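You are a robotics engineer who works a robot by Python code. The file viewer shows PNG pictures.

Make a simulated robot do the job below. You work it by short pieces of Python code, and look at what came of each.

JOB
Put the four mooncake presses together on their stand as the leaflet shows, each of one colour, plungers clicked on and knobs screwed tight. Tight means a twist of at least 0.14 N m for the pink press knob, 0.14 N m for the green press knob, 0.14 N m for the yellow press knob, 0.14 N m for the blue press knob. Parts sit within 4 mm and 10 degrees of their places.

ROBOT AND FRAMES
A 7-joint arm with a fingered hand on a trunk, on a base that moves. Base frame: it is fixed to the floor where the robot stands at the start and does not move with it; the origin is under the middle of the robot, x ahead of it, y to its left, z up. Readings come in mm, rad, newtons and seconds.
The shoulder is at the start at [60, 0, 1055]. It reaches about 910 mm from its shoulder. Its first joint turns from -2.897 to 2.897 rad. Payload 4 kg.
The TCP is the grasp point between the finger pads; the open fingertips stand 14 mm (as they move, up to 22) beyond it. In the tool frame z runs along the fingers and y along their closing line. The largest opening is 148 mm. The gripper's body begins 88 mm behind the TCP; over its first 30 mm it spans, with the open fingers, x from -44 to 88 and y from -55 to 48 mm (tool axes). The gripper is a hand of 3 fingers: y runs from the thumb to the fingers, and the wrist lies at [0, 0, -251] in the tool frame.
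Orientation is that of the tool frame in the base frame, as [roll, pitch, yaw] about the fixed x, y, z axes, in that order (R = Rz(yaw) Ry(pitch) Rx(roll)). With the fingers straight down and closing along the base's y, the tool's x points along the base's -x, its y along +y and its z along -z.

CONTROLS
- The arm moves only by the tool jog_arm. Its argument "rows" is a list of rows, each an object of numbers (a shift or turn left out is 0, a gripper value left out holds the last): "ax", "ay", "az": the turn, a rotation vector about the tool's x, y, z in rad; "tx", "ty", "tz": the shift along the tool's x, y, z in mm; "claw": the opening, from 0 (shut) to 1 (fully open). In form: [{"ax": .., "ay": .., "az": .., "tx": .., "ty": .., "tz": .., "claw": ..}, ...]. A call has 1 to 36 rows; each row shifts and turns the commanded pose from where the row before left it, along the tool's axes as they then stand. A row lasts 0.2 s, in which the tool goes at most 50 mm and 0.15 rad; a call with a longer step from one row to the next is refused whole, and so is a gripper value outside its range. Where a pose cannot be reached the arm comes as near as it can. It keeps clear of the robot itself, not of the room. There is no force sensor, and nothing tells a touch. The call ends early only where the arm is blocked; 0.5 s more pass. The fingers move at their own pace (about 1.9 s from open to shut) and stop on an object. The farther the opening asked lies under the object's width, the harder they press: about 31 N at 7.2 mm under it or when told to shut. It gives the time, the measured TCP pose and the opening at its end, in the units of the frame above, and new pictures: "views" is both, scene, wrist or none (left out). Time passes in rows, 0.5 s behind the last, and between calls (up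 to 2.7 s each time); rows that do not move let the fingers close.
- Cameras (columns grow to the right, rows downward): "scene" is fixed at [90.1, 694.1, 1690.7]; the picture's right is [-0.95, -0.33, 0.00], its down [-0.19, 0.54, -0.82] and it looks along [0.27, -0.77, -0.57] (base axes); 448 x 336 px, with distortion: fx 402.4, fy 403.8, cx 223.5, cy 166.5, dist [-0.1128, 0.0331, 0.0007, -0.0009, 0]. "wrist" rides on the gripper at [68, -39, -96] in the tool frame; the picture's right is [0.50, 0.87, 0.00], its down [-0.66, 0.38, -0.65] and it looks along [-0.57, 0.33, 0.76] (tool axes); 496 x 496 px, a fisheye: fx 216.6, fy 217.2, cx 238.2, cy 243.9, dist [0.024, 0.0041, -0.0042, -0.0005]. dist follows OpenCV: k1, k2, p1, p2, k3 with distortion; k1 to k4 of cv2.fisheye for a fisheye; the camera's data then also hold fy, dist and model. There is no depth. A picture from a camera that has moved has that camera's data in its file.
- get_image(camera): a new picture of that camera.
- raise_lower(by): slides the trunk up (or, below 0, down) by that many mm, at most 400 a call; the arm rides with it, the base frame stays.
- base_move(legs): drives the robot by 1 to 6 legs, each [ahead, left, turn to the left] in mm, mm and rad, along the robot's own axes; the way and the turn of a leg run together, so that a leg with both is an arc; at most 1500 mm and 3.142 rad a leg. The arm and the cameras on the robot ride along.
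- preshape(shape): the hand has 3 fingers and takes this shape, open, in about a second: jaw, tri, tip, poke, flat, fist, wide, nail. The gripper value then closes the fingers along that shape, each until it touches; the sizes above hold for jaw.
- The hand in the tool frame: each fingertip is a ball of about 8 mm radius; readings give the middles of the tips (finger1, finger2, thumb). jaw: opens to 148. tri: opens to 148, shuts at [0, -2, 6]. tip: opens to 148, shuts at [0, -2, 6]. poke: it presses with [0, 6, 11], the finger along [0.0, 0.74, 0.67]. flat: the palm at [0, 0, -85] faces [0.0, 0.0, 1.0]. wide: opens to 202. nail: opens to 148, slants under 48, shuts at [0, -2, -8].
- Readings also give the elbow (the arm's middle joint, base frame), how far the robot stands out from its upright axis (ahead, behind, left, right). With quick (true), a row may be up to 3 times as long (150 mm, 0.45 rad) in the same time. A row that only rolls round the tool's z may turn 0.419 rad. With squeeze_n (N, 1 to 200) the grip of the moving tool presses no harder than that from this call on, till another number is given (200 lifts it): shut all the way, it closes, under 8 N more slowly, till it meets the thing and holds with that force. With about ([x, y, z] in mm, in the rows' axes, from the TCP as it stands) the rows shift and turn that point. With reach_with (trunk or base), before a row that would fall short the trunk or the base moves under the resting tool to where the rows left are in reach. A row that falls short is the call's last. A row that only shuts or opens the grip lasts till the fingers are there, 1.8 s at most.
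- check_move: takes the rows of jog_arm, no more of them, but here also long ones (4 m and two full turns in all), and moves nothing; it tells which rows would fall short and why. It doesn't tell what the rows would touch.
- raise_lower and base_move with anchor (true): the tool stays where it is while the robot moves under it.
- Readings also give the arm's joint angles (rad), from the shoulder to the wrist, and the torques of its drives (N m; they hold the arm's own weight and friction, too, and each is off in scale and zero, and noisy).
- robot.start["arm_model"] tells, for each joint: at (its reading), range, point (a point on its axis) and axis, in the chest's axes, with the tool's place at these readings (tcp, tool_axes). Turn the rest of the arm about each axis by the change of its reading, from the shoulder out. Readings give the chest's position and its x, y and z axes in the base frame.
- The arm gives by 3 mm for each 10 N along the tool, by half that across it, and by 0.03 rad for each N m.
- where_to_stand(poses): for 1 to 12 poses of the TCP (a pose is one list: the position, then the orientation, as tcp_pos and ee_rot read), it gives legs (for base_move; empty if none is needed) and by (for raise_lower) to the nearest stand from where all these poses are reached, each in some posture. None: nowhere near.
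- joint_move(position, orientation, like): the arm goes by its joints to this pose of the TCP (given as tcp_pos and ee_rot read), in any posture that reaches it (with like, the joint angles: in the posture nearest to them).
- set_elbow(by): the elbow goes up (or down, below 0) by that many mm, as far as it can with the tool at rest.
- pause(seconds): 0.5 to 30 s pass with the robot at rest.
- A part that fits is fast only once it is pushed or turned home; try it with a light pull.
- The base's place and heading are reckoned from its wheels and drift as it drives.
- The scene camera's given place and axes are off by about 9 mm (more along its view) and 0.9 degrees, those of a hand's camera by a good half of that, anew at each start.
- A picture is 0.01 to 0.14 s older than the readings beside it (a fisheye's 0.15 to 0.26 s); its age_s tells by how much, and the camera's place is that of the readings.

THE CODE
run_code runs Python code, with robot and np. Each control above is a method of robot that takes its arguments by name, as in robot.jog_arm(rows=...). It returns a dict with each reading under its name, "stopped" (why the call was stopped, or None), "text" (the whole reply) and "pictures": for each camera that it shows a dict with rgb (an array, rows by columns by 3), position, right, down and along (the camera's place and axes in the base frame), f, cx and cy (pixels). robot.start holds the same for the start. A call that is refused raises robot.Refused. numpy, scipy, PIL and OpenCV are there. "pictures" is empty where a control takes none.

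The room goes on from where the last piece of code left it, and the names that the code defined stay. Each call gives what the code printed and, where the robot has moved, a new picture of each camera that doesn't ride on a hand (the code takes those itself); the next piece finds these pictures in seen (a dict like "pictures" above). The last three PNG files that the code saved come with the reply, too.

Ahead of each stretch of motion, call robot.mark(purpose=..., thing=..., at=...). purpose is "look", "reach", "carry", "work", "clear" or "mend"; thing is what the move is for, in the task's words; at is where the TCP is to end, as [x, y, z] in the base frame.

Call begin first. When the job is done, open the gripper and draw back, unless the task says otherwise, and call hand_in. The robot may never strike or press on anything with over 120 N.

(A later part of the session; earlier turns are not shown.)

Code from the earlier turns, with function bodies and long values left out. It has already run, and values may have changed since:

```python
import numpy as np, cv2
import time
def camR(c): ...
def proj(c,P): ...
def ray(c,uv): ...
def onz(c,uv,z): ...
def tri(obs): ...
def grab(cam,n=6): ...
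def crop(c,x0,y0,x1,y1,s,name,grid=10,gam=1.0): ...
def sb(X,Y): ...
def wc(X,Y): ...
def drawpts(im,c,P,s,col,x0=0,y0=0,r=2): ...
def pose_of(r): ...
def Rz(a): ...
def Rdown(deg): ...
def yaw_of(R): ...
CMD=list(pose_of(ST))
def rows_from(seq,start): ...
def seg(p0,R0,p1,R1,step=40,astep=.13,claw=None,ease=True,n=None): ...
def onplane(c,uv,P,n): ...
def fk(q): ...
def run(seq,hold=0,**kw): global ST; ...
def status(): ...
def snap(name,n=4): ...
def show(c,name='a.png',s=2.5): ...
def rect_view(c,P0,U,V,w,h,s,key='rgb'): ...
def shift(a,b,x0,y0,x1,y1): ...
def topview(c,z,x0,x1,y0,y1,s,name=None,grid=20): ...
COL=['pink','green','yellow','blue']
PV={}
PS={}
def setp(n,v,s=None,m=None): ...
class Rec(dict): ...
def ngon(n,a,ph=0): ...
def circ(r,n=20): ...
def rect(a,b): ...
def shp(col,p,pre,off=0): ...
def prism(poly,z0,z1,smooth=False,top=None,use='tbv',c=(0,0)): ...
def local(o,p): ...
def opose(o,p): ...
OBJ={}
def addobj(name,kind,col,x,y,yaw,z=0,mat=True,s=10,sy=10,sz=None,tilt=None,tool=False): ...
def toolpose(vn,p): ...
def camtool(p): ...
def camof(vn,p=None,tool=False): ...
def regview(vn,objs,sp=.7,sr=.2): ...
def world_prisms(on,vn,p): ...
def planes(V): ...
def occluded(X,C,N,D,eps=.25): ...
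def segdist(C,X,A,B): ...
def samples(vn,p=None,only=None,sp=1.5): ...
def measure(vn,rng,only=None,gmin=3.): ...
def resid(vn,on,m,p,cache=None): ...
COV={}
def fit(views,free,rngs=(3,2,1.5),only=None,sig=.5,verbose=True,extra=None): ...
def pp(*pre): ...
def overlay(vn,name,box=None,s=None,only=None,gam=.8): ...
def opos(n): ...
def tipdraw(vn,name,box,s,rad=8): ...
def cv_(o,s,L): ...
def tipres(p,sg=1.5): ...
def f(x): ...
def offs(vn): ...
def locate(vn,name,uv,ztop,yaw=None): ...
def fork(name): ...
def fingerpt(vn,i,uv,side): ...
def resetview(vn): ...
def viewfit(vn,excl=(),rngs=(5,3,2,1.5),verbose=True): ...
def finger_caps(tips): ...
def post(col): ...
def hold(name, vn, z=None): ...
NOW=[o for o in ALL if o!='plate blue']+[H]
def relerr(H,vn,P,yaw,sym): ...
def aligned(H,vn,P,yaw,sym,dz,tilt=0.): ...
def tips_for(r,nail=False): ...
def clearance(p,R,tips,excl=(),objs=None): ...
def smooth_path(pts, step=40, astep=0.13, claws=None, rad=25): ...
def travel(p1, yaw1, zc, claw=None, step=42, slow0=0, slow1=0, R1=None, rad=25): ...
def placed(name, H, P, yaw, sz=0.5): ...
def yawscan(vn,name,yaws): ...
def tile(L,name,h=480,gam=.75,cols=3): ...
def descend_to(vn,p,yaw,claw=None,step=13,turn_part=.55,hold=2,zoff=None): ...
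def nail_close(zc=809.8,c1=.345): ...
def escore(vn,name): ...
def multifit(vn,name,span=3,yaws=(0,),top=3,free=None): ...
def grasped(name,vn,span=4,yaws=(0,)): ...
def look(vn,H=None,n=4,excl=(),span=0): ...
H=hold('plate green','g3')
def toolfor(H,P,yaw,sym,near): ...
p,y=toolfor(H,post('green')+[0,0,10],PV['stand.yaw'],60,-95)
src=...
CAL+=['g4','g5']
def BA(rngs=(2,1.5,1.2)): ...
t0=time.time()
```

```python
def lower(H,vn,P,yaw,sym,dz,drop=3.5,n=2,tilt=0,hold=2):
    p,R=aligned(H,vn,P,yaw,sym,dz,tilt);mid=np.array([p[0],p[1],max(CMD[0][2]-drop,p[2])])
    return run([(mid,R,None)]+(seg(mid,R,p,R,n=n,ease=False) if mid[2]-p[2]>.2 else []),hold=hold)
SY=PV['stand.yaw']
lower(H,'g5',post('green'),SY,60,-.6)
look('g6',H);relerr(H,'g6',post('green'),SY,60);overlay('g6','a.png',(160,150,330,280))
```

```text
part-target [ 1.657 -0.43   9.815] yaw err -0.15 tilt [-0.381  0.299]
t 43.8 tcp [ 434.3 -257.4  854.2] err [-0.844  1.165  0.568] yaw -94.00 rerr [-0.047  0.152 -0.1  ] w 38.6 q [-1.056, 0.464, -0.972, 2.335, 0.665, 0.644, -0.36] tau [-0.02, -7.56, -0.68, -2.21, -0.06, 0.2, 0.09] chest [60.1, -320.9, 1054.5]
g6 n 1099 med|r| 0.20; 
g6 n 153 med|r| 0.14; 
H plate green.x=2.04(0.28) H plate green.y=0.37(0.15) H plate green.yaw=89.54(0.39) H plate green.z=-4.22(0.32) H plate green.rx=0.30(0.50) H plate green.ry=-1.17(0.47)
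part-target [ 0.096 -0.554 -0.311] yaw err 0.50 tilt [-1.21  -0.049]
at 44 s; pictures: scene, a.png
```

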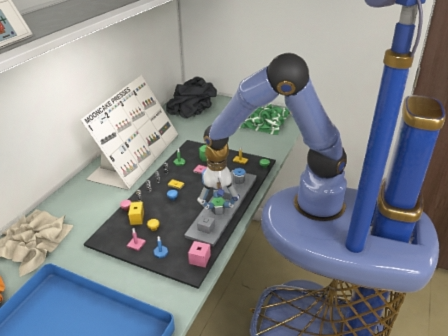

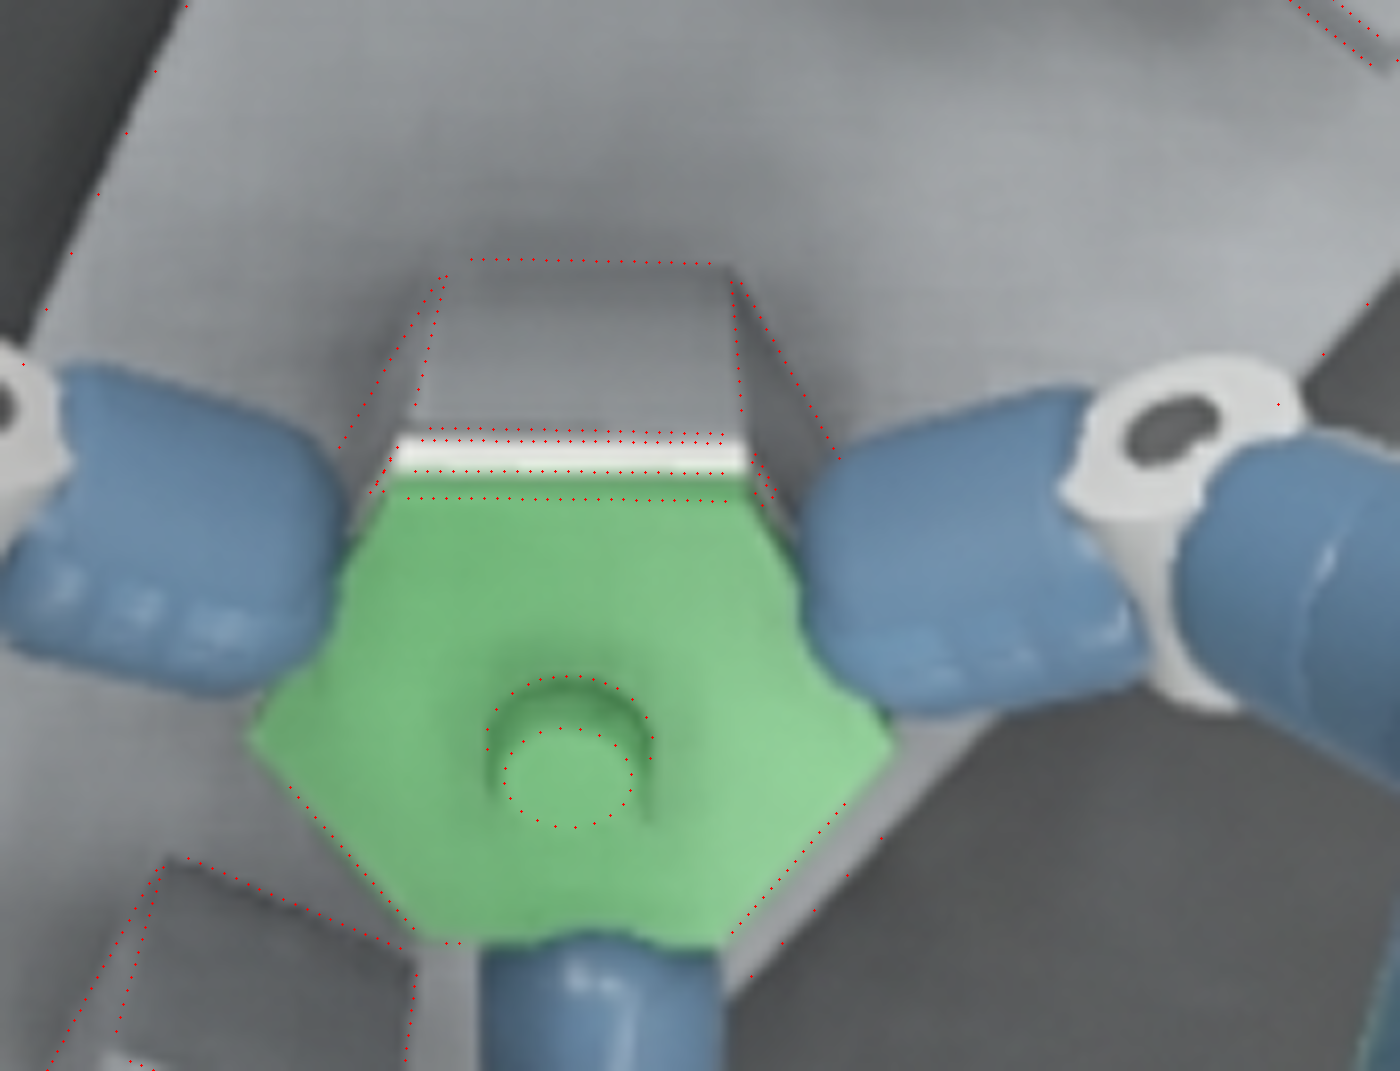

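```python
def release(claw,thing,up=(1,1.5,2),zc=885):
    robot.mark(purpose='clear',thing=thing,at=[CMD[0][0],CMD[0][1],zc]);p0,R=CMD[0].copy(),CMD[1]
    return run([(p0+[0,0,u],R,claw) for u in up])
release(.39,'green plate')
placed('plate green',H,post('green'),SY)
def azv(a): return np.array([np.cos(np.radians(a)),np.sin(np.radians(a)),0])
gy=PV['plate yellow.yaw']-180;t=opos('plate yellow')+6.3*azv(gy-90);print(t,gy,clearance(np.array([t[0],t[1],812]),Rdown(gy),tips_for(33,True),['plate yellow']))
robot.mark(purpose='reach',thing='yellow plate',at=[t[0],t[1],811])
r=run(travel([t[0],t[1]-.8,850],gy,888,claw=.365),hold=2);print(r['fingertips'])
look('y1',excl=['plate yellow']);fit(['y1'],['plate yellow.'],rngs=(3,2,1.2),only=['plate yellow']);pp('plate yellow.');overlay('y1','a.png')
```

```text
t 44.9 tcp [ 434.9 -258.6  855.2] err [-0.244 -0.035 -0.432] yaw -94.00 rerr [-0.047  0.152 -0.1  ] w 52.5 q [-1.061, 0.459, -0.979, 2.335, 0.658, 0.648, -0.353] tau [0.0, -7.19, -1.11, -3.11, -0.06, 0.16, 0.09] chest [60.2, -320.8, 1054.5]
[ 627.423 -355.058  807.161] -97.03816258866084 [(26.0, 'knob blue'), (35.6, 'spring 1')]
t 47.1 tcp [ 628.3 -355.3  849.8] err [ 0.877  0.558 -0.2  ] yaw -96.86 rerr [-0.288  0.001  0.174] w 55.1 q [-0.489, 0.876, -0.829, 1.599, 0.733, 1.0, -0.457] tau [-0.46, -15.08, -3.25, -3.38, -0.02, 0.08, 0.06] chest [60.1, -320.9, 1054.6]
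[[30.2, 17.7, -4.9], [-30.6, 17.7, -4.8], [0.1, -33.3, -3.1]]
y1 n 569 med|r| 0.20; 
y1 n 246 med|r| 0.21; 
plate yellow.x=633.46(0.08) plate yellow.y=-355.37(0.05) plate yellow.yaw=82.72(0.20) plate yellow.z=0.00(0.00)
at 47 s; pictures: scene, a.png
```

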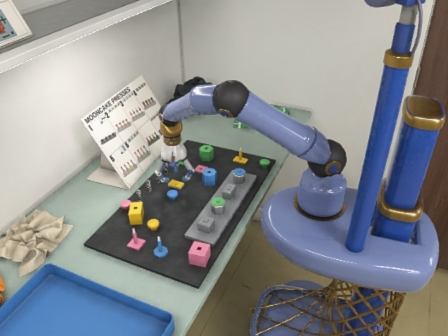

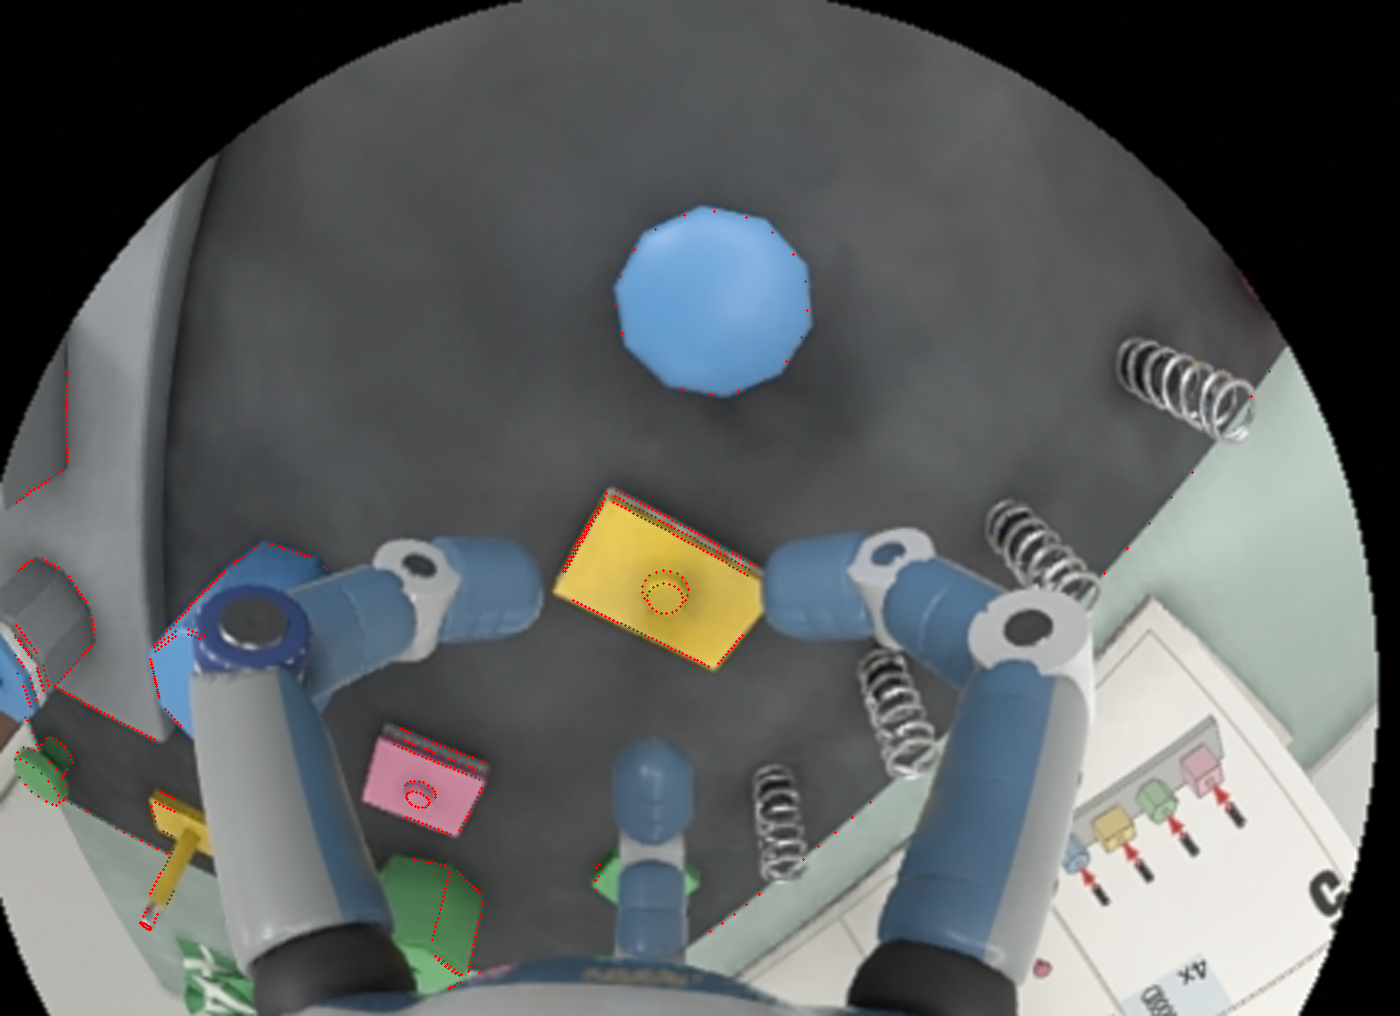

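```python
CAL+=['y1']
gy=PV['plate yellow.yaw']-180;t=opos('plate yellow')+6.3*azv(gy-90)
r=descend_to('y1',[t[0],t[1],815.7],gy,turn_part=.4,zoff=.5,hold=1);print(r['fingertips'])
look('y2',excl=['plate yellow']);print(toolpose('y2',PV)[0],t);overlay('y2','a.png',(120,140,360,320))
```

```text
t 48.7 tcp [ 625.2 -357.4  815.3] err [ 0.245 -0.028  0.1  ] yaw -97.67 rerr [ 0.08  -0.143 -0.145] w 53.6 q [-0.466, 0.929, -0.801, 1.627, 0.803, 0.939, -0.503] tau [-0.43, -14.82, -2.81, -2.69, -0.03, 0.13, 0.05] chest [60.1, -320.8, 1054.5]
[[30.2, 17.7, -4.9], [-30.6, 17.7, -4.8], [-0.6, -34.5, -5.9]]
y2 n 400 med|r| 0.15; 
[ 626.481 -356.193  815.604] [ 627.206 -354.575  807.161]
at 49 s; pictures: scene, a.png
```

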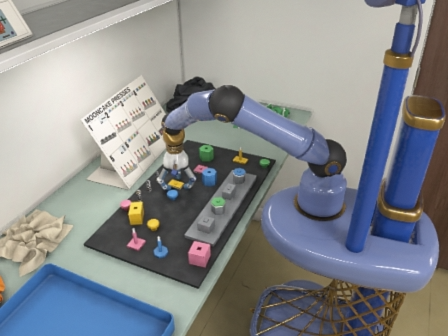

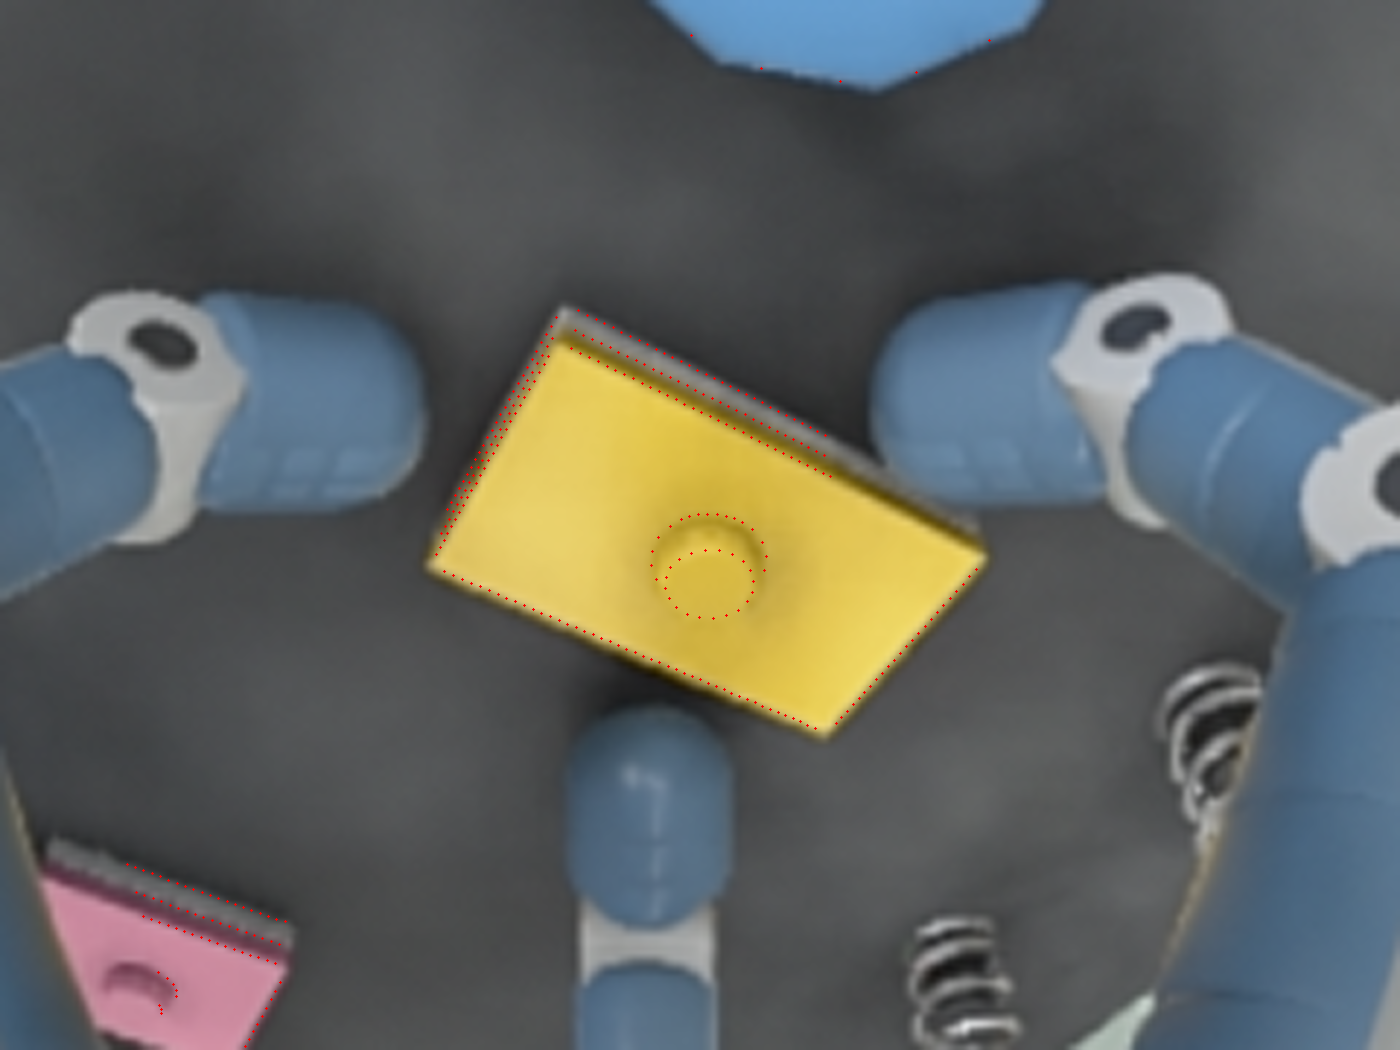

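```python
CMD_shift=np.array([.3,1.2,0])
def nail_close(zc=809.8,c1=.345,shift=(0,0,0)):
    p0,R=CMD[0]+shift,CMD[1];dz=zc-p0[2]
    r=run([(p0+[0,0,dz*.5],R,c1),(p0+[0,0,dz],R,None),(p0+[0,0,dz],R,0.)],hold=2,squeeze_n=5);print(r['fingertips']);return r
nail_close(809.3,.33,CMD_shift)
H=grasped('plate yellow','y3',yaws=(-3,0,3));overlay('y3','a.png',(140,160,330,310))
robot.mark(purpose='carry',thing='yellow plate',at=list(post('yellow')+[0,0,5]))
r=run(seg(*CMD,CMD[0]+[0,0,24],CMD[1],step=8,ease=False),hold=2);print(r['fingertips'])
look('y4',H,span=1);overlay('y4','b.png',(140,160,330,310))
```

```text
t 50.0 tcp [ 625.5 -356.   809.9] err [0.245 0.172 0.6  ] yaw -97.55 rerr [ 0.08  -0.143 -0.03 ] w 38.0 q [-0.464, 0.937, -0.792, 1.627, 0.81, 0.929, -0.506] tau [0.08, -14.57, -3.01, -2.79, -0.17, 0.13, 0.09] chest [60.1, -320.8, 1054.5]
[[22.2, 11.9, -8.9], [-22.1, 12.5, -10.6], [-0.2, -25.4, -9.1]]
y3 n 381 med|r| 0.14; 
scores [0.29, 0.29, 0.29] plate yellow.x=633.60(0.06) plate yellow.y=-356.75(0.06) plate yellow.yaw=82.21(0.22) plate yellow.z=0.00(0.00)
H plate yellow.x=0.85(0.00) H plate yellow.y=7.21(0.00) H plate yellow.yaw=179.80(0.00) H plate yellow.z=-2.71(0.00) H plate yellow.rx=0.00(0.00) H plate yellow.ry=0.00(0.00)
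t 51.1 tcp [ 625.5 -356.3  833.4] err [ 0.245 -0.128  0.1  ] yaw -97.55 rerr [ 0.08  -0.143 -0.03 ] w 36.2 q [-0.478, 0.894, -0.817, 1.63, 0.773, 0.963, -0.485] tau [0.41, -14.27, -3.0, -3.94, -0.11, 0.22, 0.11] chest [60.3, -320.9, 1054.5]
[[22.2, 11.9, -8.9], [-22.4, 12.7, -8.8], [-0.2, -25.4, -9.1]]
y4 n 489 med|r| 0.16; 
scores [0.23, 0.25, 0.25] H plate yellow.x=0.72(0.27) H plate yellow.y=7.20(0.20) H plate yellow.yaw=179.63(0.30) H plate yellow.z=-2.85(0.33) H plate yellow.rx=-0.15(0.41) H plate yellow.ry=-0.67(0.37)
at 51 s; pictures: scene, a.png, b.png
```

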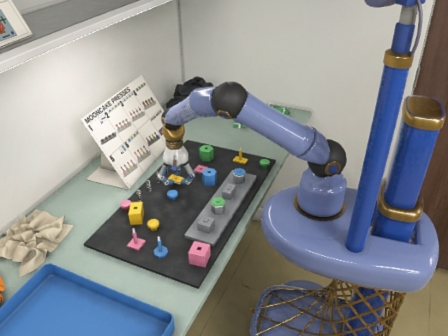

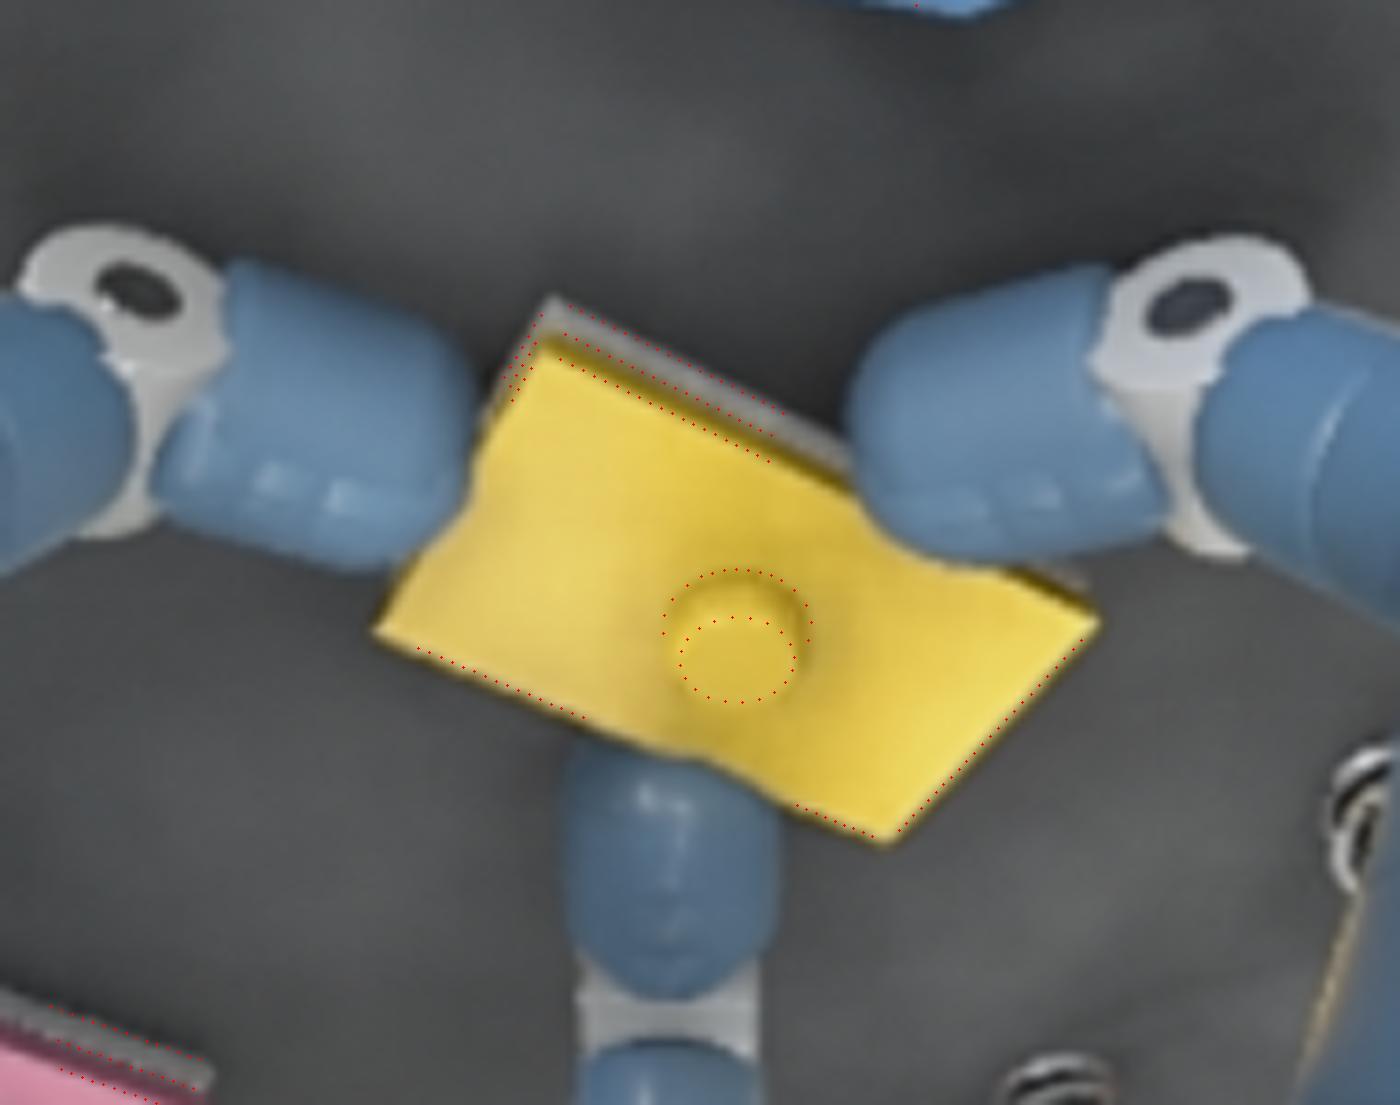

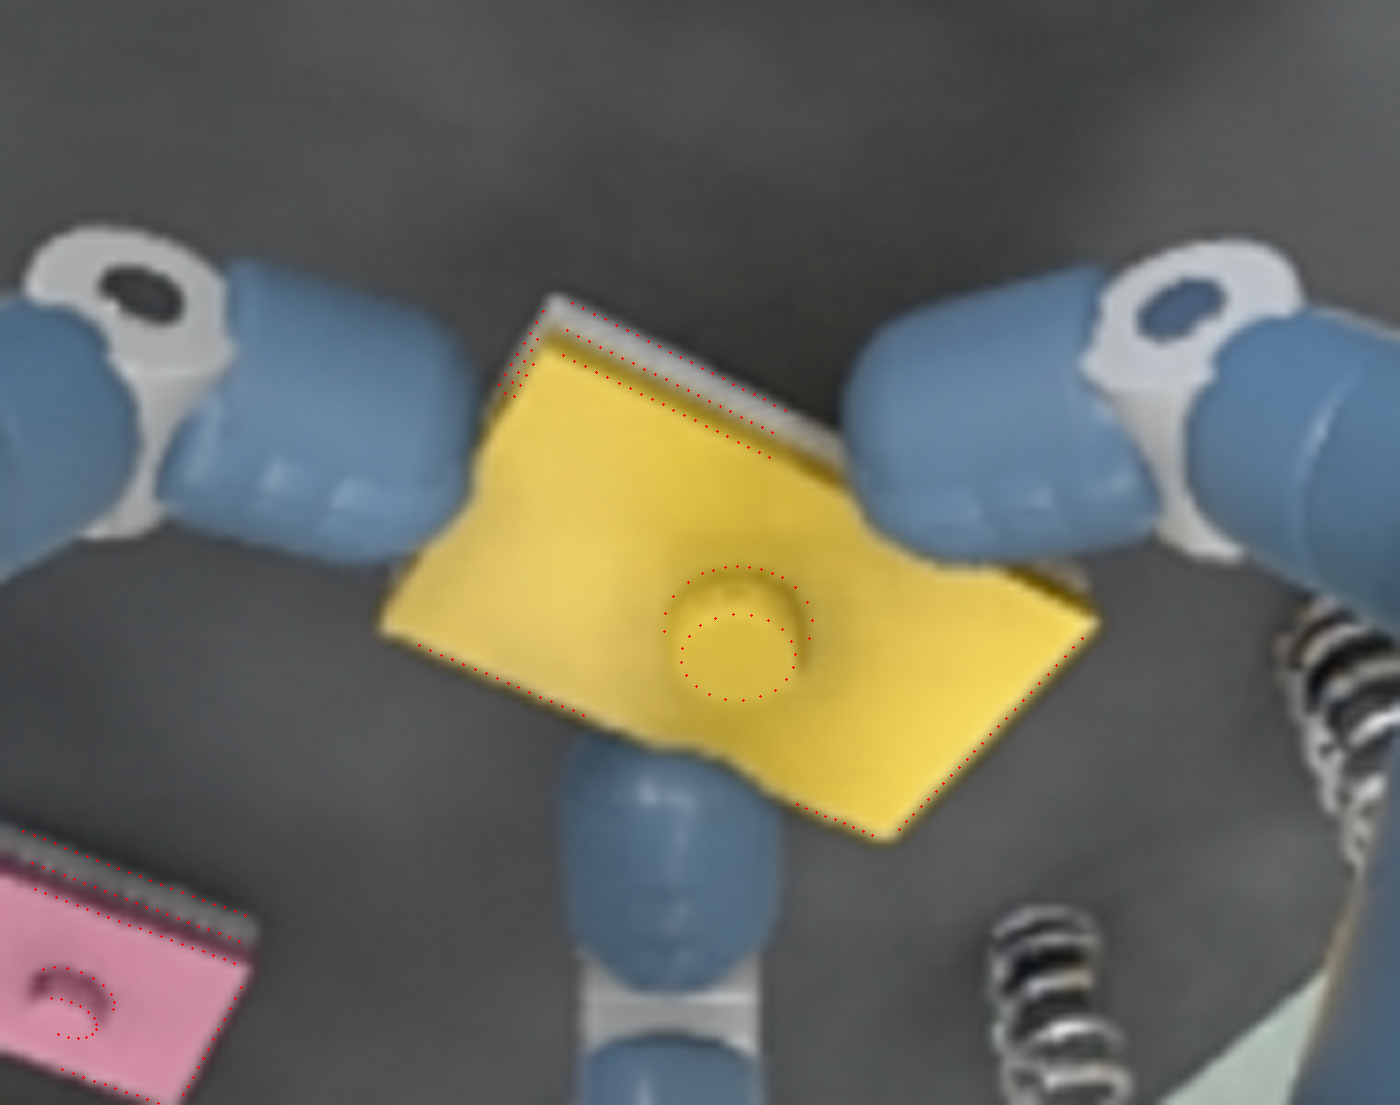

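```python
CAL+=['y3']
p,y=toolfor(H,post('yellow')+[0,0,10],SY,180,-185);print(p,y)
print(clearance(p-[0,0,10],Rdown(y),tips_for(32,True),['stand']))
seq=travel(p-[0.5,.5,.3],y,880,slow0=1,rad=18);print(robot.check_move(rows=rows_from(seq,CMD))['text'])
r=run(seq,hold=3)
look('y5',H);relerr(H,'y5',post('yellow'),SY,180);overlay('y5','a.png')
```

```text
[ 429.607 -341.922  863.328] -184.52584610533106
[(4.9, 'plate green'), (39.8, 'shell blue')]
every row is in reach
fingertips at the last pose, as now bent (base frame): [[450.0, -355.0, 872.0], [406.0, -352.0, 872.0], [431.0, -317.0, 872.0]]
t 54.6 tcp [ 429.1 -342.2  863.5] err [-0.007  0.222  0.472] yaw 175.65 rerr [-0.095 -0.05   0.171] w 36.0 q [-1.072, 0.695, -1.353, 2.374, 0.965, 0.864, 0.67] tau [0.2, -8.0, -2.84, -2.92, -0.13, 0.17, 0.07] chest [60.2, -320.8, 1054.7]
y5 n 1288 med|r| 0.22; 
y5 n 164 med|r| 0.11; 
H plate yellow.x=0.67(0.25) H plate yellow.y=7.63(0.18) H plate yellow.yaw=179.29(0.27) H plate yellow.z=-2.75(0.31) H plate yellow.rx=-0.50(0.37) H plate yellow.ry=-1.34(0.37)
part-target [ 1.452  0.147 10.91 ] yaw err -0.11 tilt [0.548 1.004]
at 55 s; pictures: scene, a.png
```

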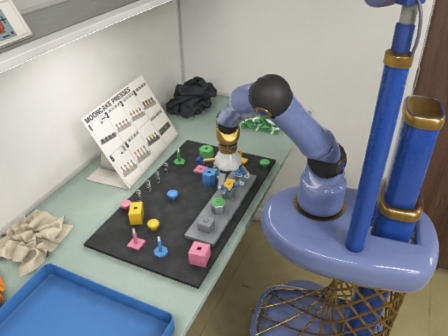

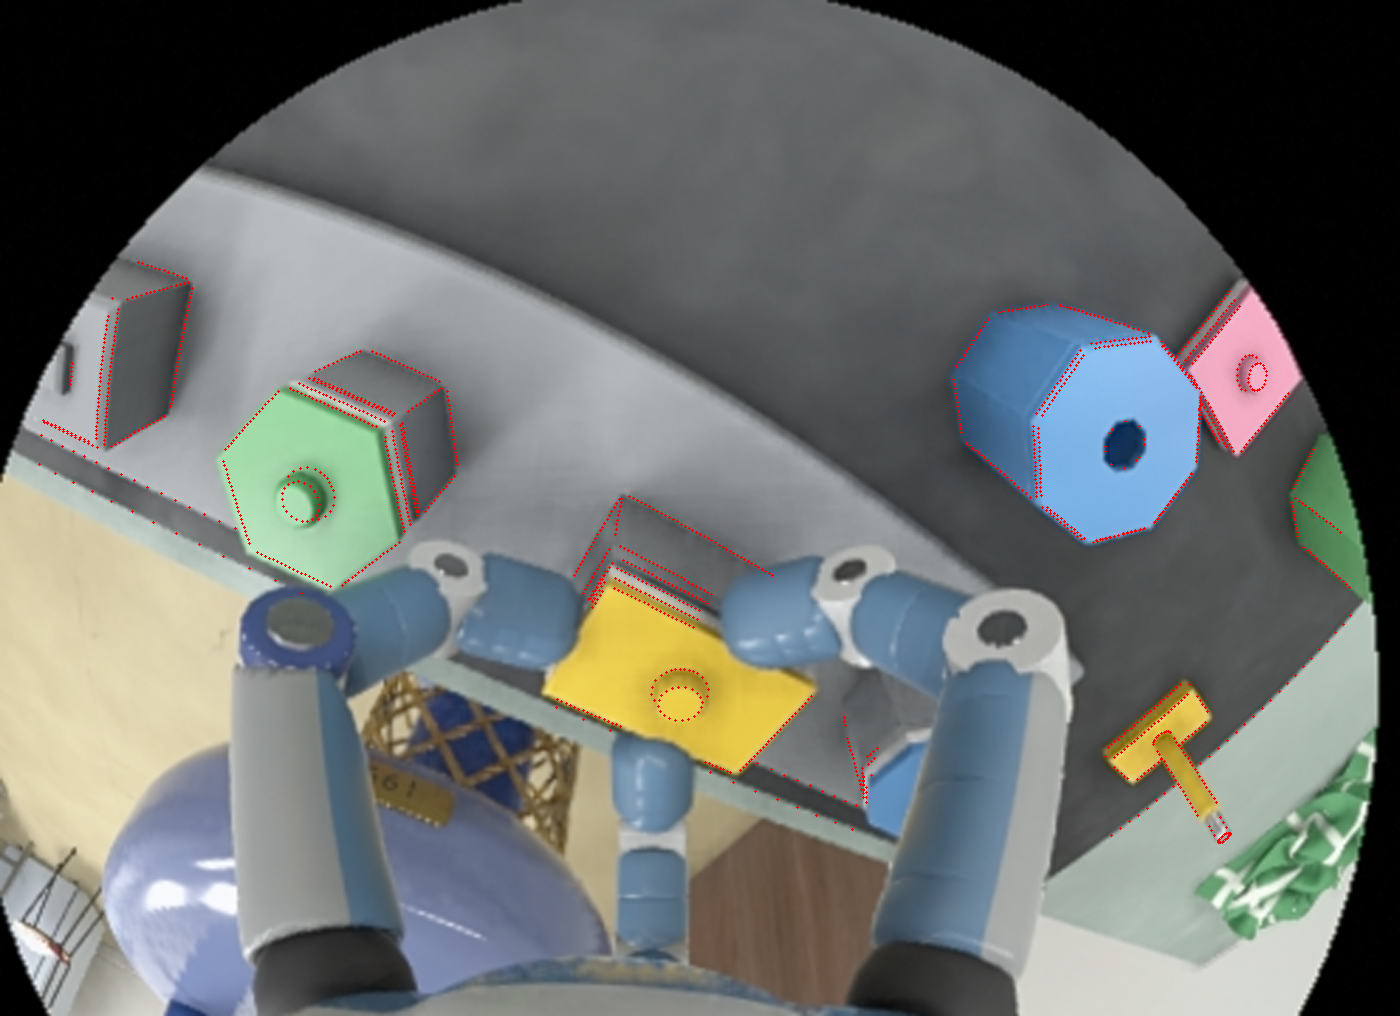

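```python
def onstand(name,z,dyaw=0.,dx=0,dy=0,s=.7,sz=.4,tilt=None):
    o=OBJ[name];col=o['col']
    addobj(name,o['kind'],col,dx,(1.5-COL.index(col))*PV['st_sp']+dy,dyaw,z=z,mat=False,s=s,sy=3,sz=sz,tilt=tilt);OBJ[name]['on']='stand'
def placed(name,H,z,**kw):
    fork(name);onstand(name,z,**kw)
    if H in NOW: NOW.remove(H)
    if name not in NOW: NOW.append(name)
def seat(name):
    col=OBJ[name]['col'];print(name,'on post: dx %.2f dy %.2f z-post %.2f yaw %.2f'%(PV[name+'.x'],PV[name+'.y']-(1.5-COL.index(col))*PV['st_sp'],PV[name+'.z']-PV['post_h'],PV[name+'.yaw']),'sd',[round(COV.get(name+k,0),2) for k in ('.x','.y','.z','.yaw')])
for c_ in ('blue','green'): onstand('plate '+c_,PV['post_h'])
CAL=[c for c in CAL if c not in ('b4','b6','b10','W0')]+['y5']
M=BA();pp('cam.','mat_z','st_','post','stand.');seat('plate green');seat('plate blue');SY=PV['stand.yaw']
lower(H,'y5',post('yellow'),SY,180,-.6)
look('y6',H);relerr(H,'y6',post('yellow'),SY,180);overlay('y6','a.png',(160,150,330,280))
```

```text
cam.x=5.70(0.31) cam.y=2.19(0.31) cam.z=-7.90(0.57) cam.a=0.35(0.06) cam.b=0.14(0.06) cam.c=-0.49(0.08) cam.f=0.00(0.00) cam.cx=0.04(0.19) cam.cy=-0.01(0.15)
mat_z=807.31(0.59)
st_a=49.39(0.10) st_b=189.30(0.20) st_t=12.50(0.11) st_sp=89.93(0.10) st_ch=0.62(0.16)
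post_h=43.14(0.12) post_pink=20.33(0.05) post_green=20.42(0.06) post_yellow=15.40(0.07) post_yellowL=25.53(0.08) post_blue=20.43(0.07) post_ch=1.67(0.10) post_ci=1.92(0.05)
stand.x=430.99(0.32) stand.y=-304.36(0.33) stand.yaw=-4.88(0.06) stand.z=0.00(0.00)
plate green on post: dx 0.86 dy -0.26 z-post -0.00 yaw 0.25 sd [np.float64(0.17), np.float64(0.14), np.float64(0.3), np.float64(0.36)]
plate blue on post: dx -0.64 dy -0.81 z-post 0.80 yaw -0.32 sd [np.float64(0.22), np.float64(0.31), np.float64(0.18), np.float64(1.6)]
part-target [ 1.39  -0.354 10.597] yaw err 0.12 tilt [0.24  0.881]
t 55.8 tcp [ 427.8 -342.   853.2] err [0.068 0.069 1.37 ] yaw 175.24 rerr [-0.162 -0.159 -0.114] w 36.0 q [-1.042, 0.705, -1.311, 2.386, 1.002, 0.836, 0.651] tau [-0.3, -7.8, -2.5, -1.91, -0.1, 0.1, 0.1] chest [60.1, -320.8, 1054.7]
y6 n 1210 med|r| 0.15; 
y6 n 166 med|r| 0.08; 
H plate yellow.x=0.30(0.23) H plate yellow.y=7.45(0.16) H plate yellow.yaw=179.52(0.26) H plate yellow.z=-2.22(0.29) H plate yellow.rx=-0.28(0.35) H plate yellow.ry=-0.45(0.35)
part-target [-0.431 -0.397  0.979] yaw err -0.31 tilt [0.241 0.26 ]
at 56 s; pictures: scene, a.png
```

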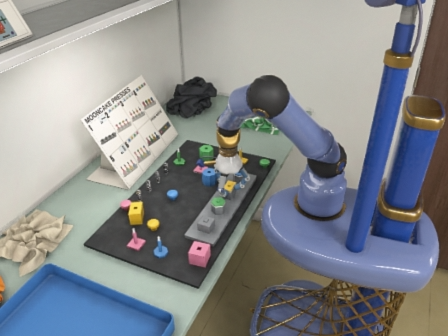

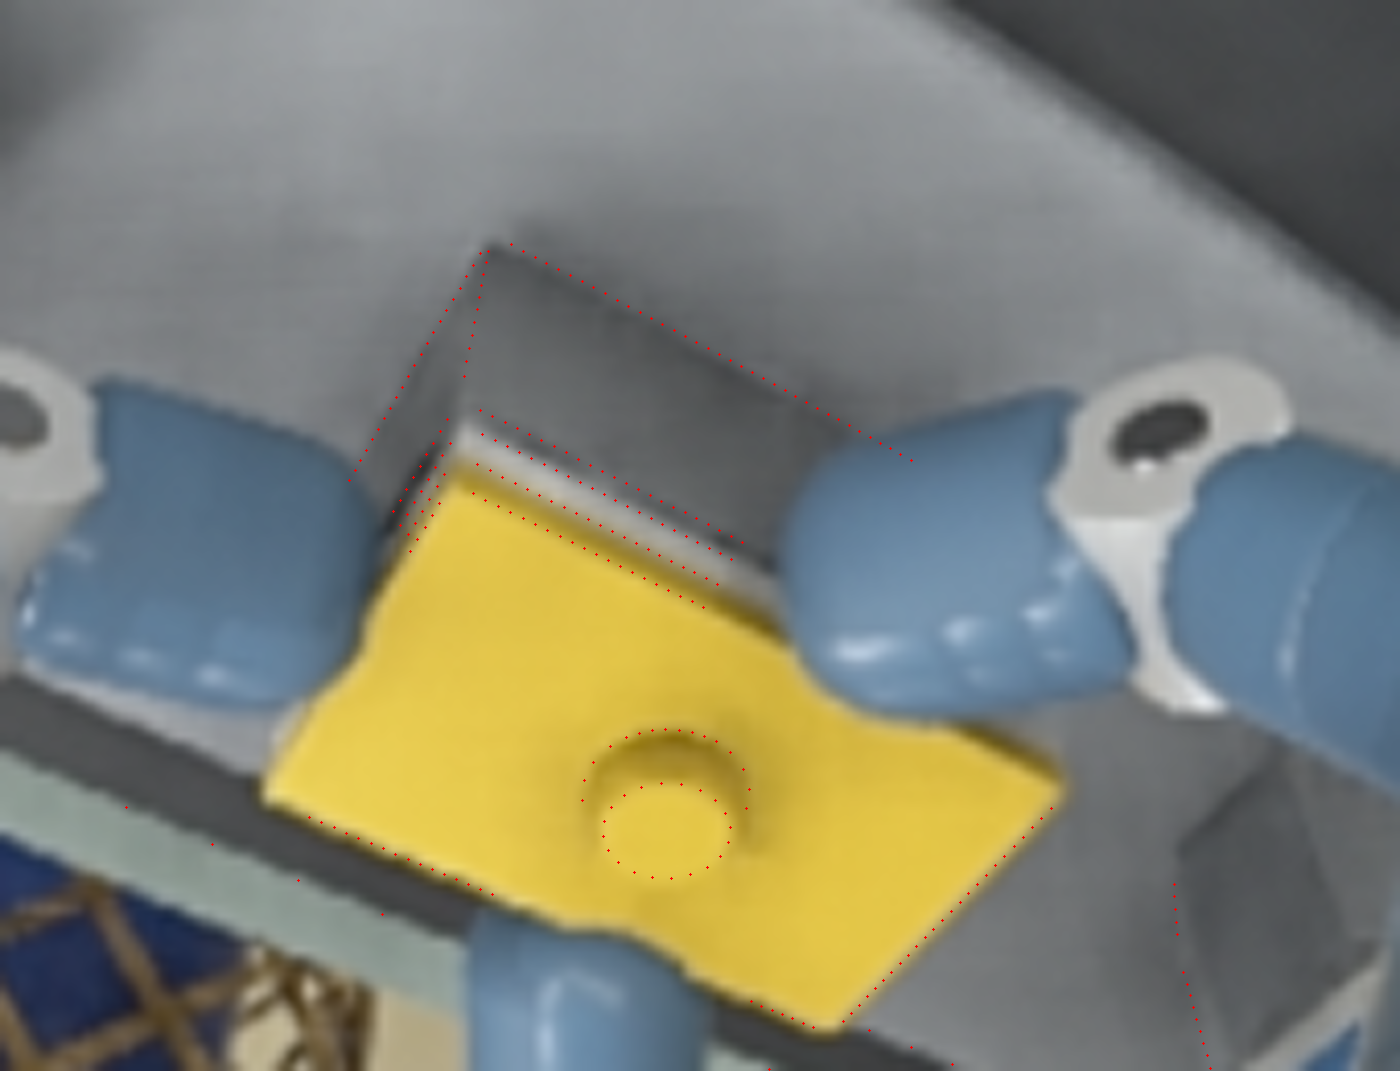

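```python
release(.355,'yellow plate')
placed('plate yellow',H,PV['post_h'])
gy=PV['plate pink.yaw']-180;t=opos('plate pink')+1*azv(gy-90);print(t,gy,clearance(np.array([t[0],t[1],812]),Rdown(gy),tips_for(38,True),['plate pink']))
robot.mark(purpose='reach',thing='pink plate',at=[t[0],t[1],812])
r=run(travel([t[0],t[1]-.3,858],gy,888,claw=.415),hold=2);print(r['fingertips'])
look('p1',excl=['plate pink']);fit(['p1'],['plate pink.'],rngs=(3,2,1.2),only=['plate pink']);pp('plate pink.');overlay('p1','a.png')
```

```text
t 56.9 tcp [ 428.  -342.   854.8] err [0.268 0.069 0.97 ] yaw 175.24 rerr [-0.096 -0.05  -0.114] w 50.4 q [-1.047, 0.703, -1.316, 2.384, 0.997, 0.84, 0.654] tau [0.22, -8.11, -2.52, -2.59, -0.07, 0.3, 0.04] chest [60.2, -320.9, 1054.6]
[ 581.38  -470.278  807.306] -186.53333070355035 [(27.5, 'shell blue'), (27.6, 'shell green')]
t 59.2 tcp [ 582.4 -470.9  859.2] err [ 1.02  -0.322  1.2  ] yaw 173.47 rerr [-0.388 -0.071  0.001] w 60.6 q [-0.426, 0.967, -1.115, 1.71, 0.963, 1.112, 0.686] tau [-0.33, -14.09, -4.8, -2.82, -0.13, 0.08, 0.07] chest [60.3, -320.9, 1054.9]
[[34.5, 19.0, -0.6], [-34.5, 20.3, -0.6], [-0.5, -38.0, -0.1]]
p1 n 867 med|r| 0.20; 
p1 n 256 med|r| 0.15; 
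plate pink.x=581.29(0.05) plate pink.y=-471.33(0.06) plate pink.yaw=-6.64(0.22) plate pink.z=0.00(0.00)
at 59 s; pictures: scene, a.png
```

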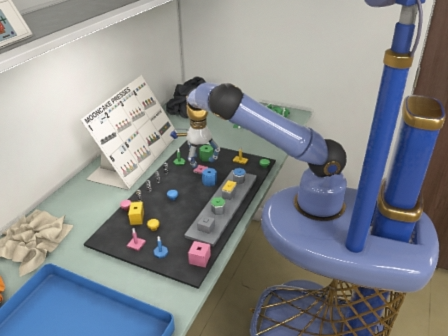

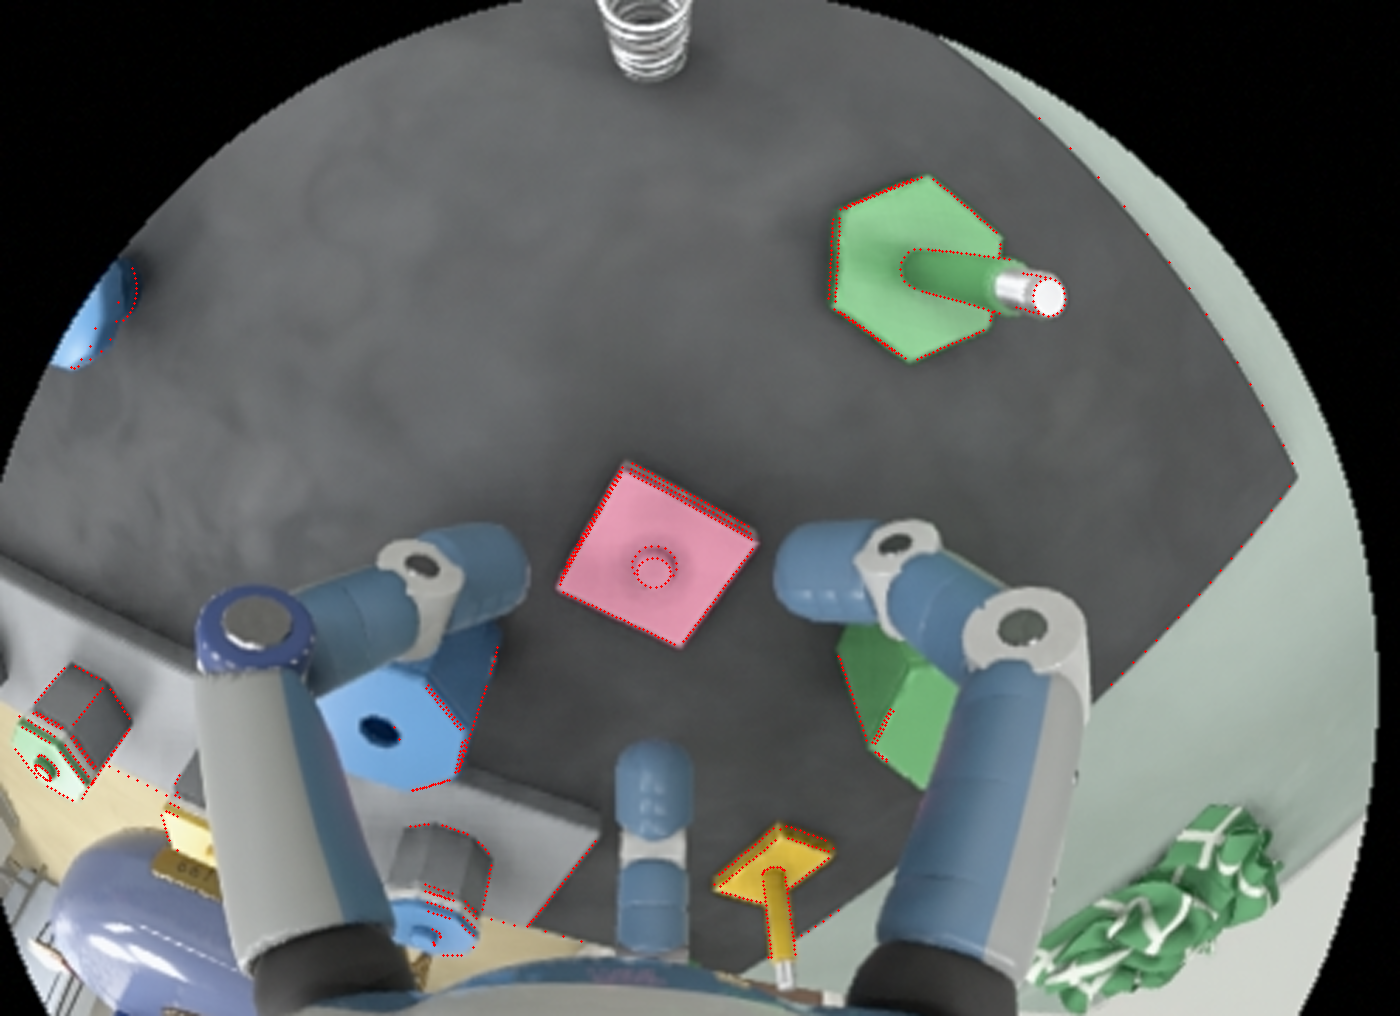

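```python
CAL+=['p1']
gy=PV['plate pink.yaw']-180;t=opos('plate pink')+1.2*azv(gy-90)
r=descend_to('p1',[t[0]+.5,t[1]+.7,819.6],gy,turn_part=.4,zoff=.6,hold=1);print(r['fingertips'])
look('p2',excl=['plate pink']);print(toolpose('p2',PV)[0],t);overlay('p2','a.png',(120,140,360,320))
```

```text
t 60.5 tcp [ 582.8 -468.4  821.2] err [1.428 0.484 2.2  ] yaw 173.35 rerr [-0.277 -0.021 -0.133] w 60.5 q [-0.398, 1.023, -1.056, 1.721, 1.026, 1.058, 0.654] tau [0.41, -12.73, -3.73, -2.32, -0.07, -0.07, 0.09] chest [59.3, -319.5, 1053.6]
[[34.5, 19.0, -0.6], [-34.5, 20.3, -0.6], [-0.5, -38.0, -0.1]]
p2 n 763 med|r| 0.22; 
[ 581.701 -468.833  822.721] [ 581.426 -470.135  807.306]
at 61 s; pictures: scene, a.png
```

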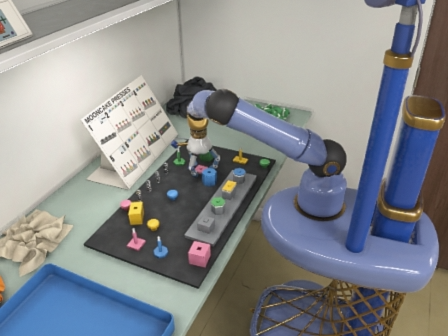

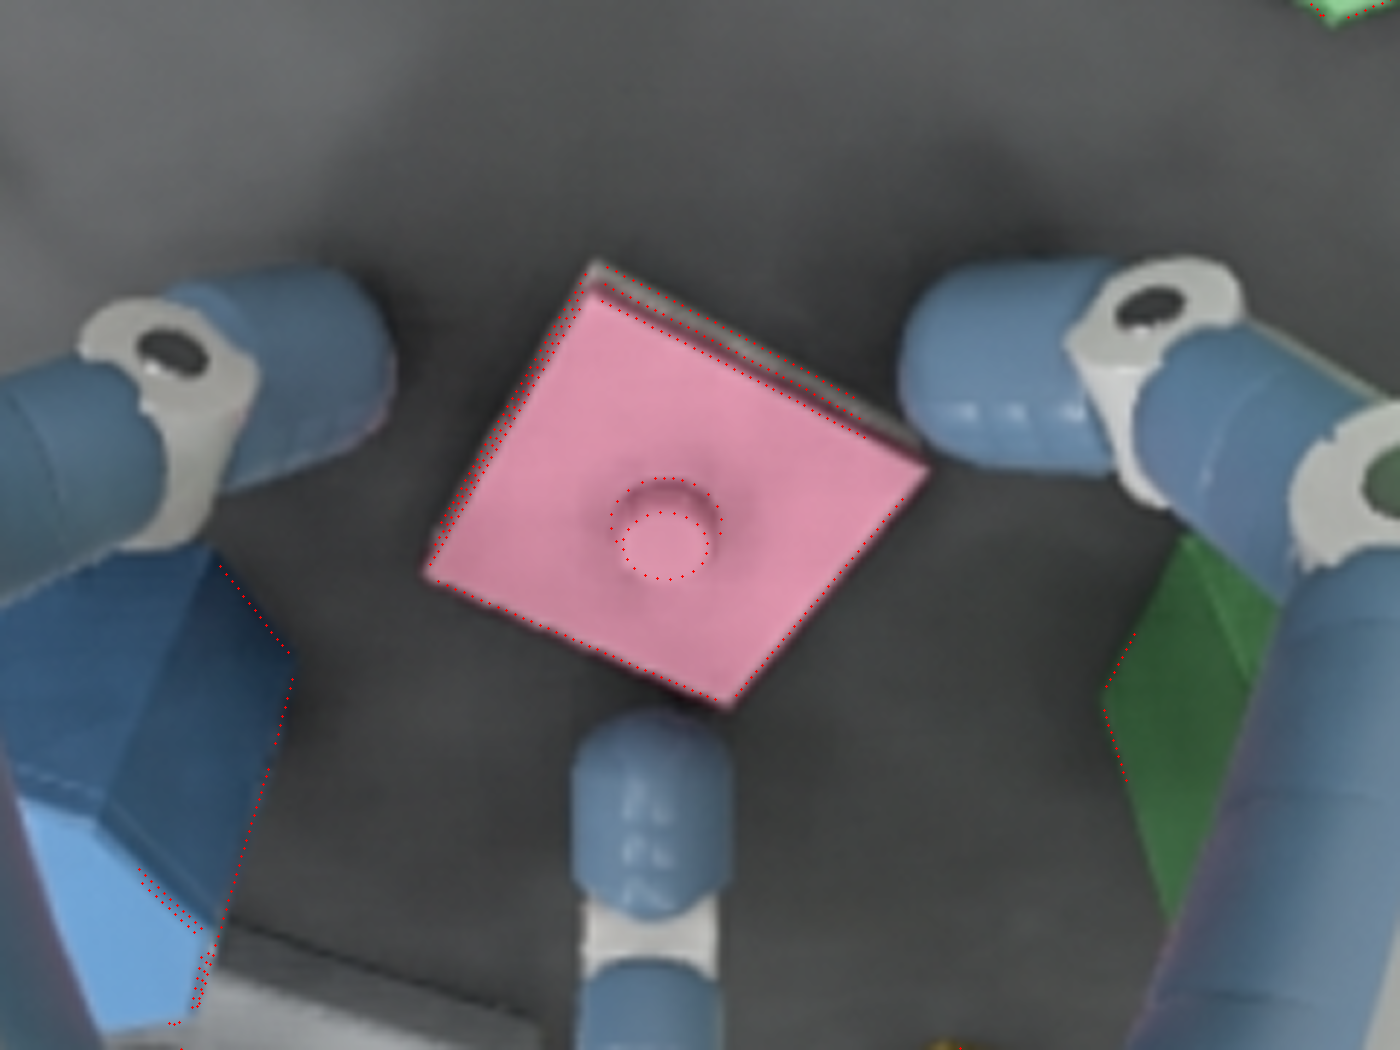

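```python
p0,R=CMD[0]+[0,-.5,0],CMD[1]
r=run([(p0+[0,0,-2],R,.385),(p0+[0,0,-5],R,.36),(p0+[0,0,-8],R,.345),(p0+[0,0,-8.5],R,None),(p0+[0,0,-8.5],R,0.)],hold=2,squeeze_n=5);print(r['fingertips'])
H=grasped('plate pink','p3',yaws=(-3,0,3));overlay('p3','a.png',(140,160,330,310))
```

```text
t 62.4 tcp [ 582.  -468.1  814.1] err [0.628 1.284 3.6  ] yaw 173.47 rerr [-0.29  -0.135 -0.019] w 47.9 q [-0.391, 1.033, -1.042, 1.721, 1.035, 1.045, 0.648] tau [-0.66, -12.33, -2.13, -1.43, 0.19, 0.46, 0.08] chest [59.1, -319.7, 1053.4]
[[27.0, 15.5, -6.8], [-27.1, 14.8, -6.4], [-0.3, -29.3, -7.0]]
p3 n 730 med|r| 0.23; 
scores [0.3, 0.3, 0.3] plate pink.x=582.37(0.05) plate pink.y=-470.45(0.06) plate pink.yaw=-7.48(0.25) plate pink.z=0.00(0.00)
H plate pink.x=-0.24(0.00) H plate pink.y=1.17(0.00) H plate pink.yaw=179.08(0.00) H plate pink.z=-5.99(0.00) H plate pink.rx=0.00(0.00) H plate pink.ry=0.00(0.00)
at 63 s; pictures: scene, a.png
```

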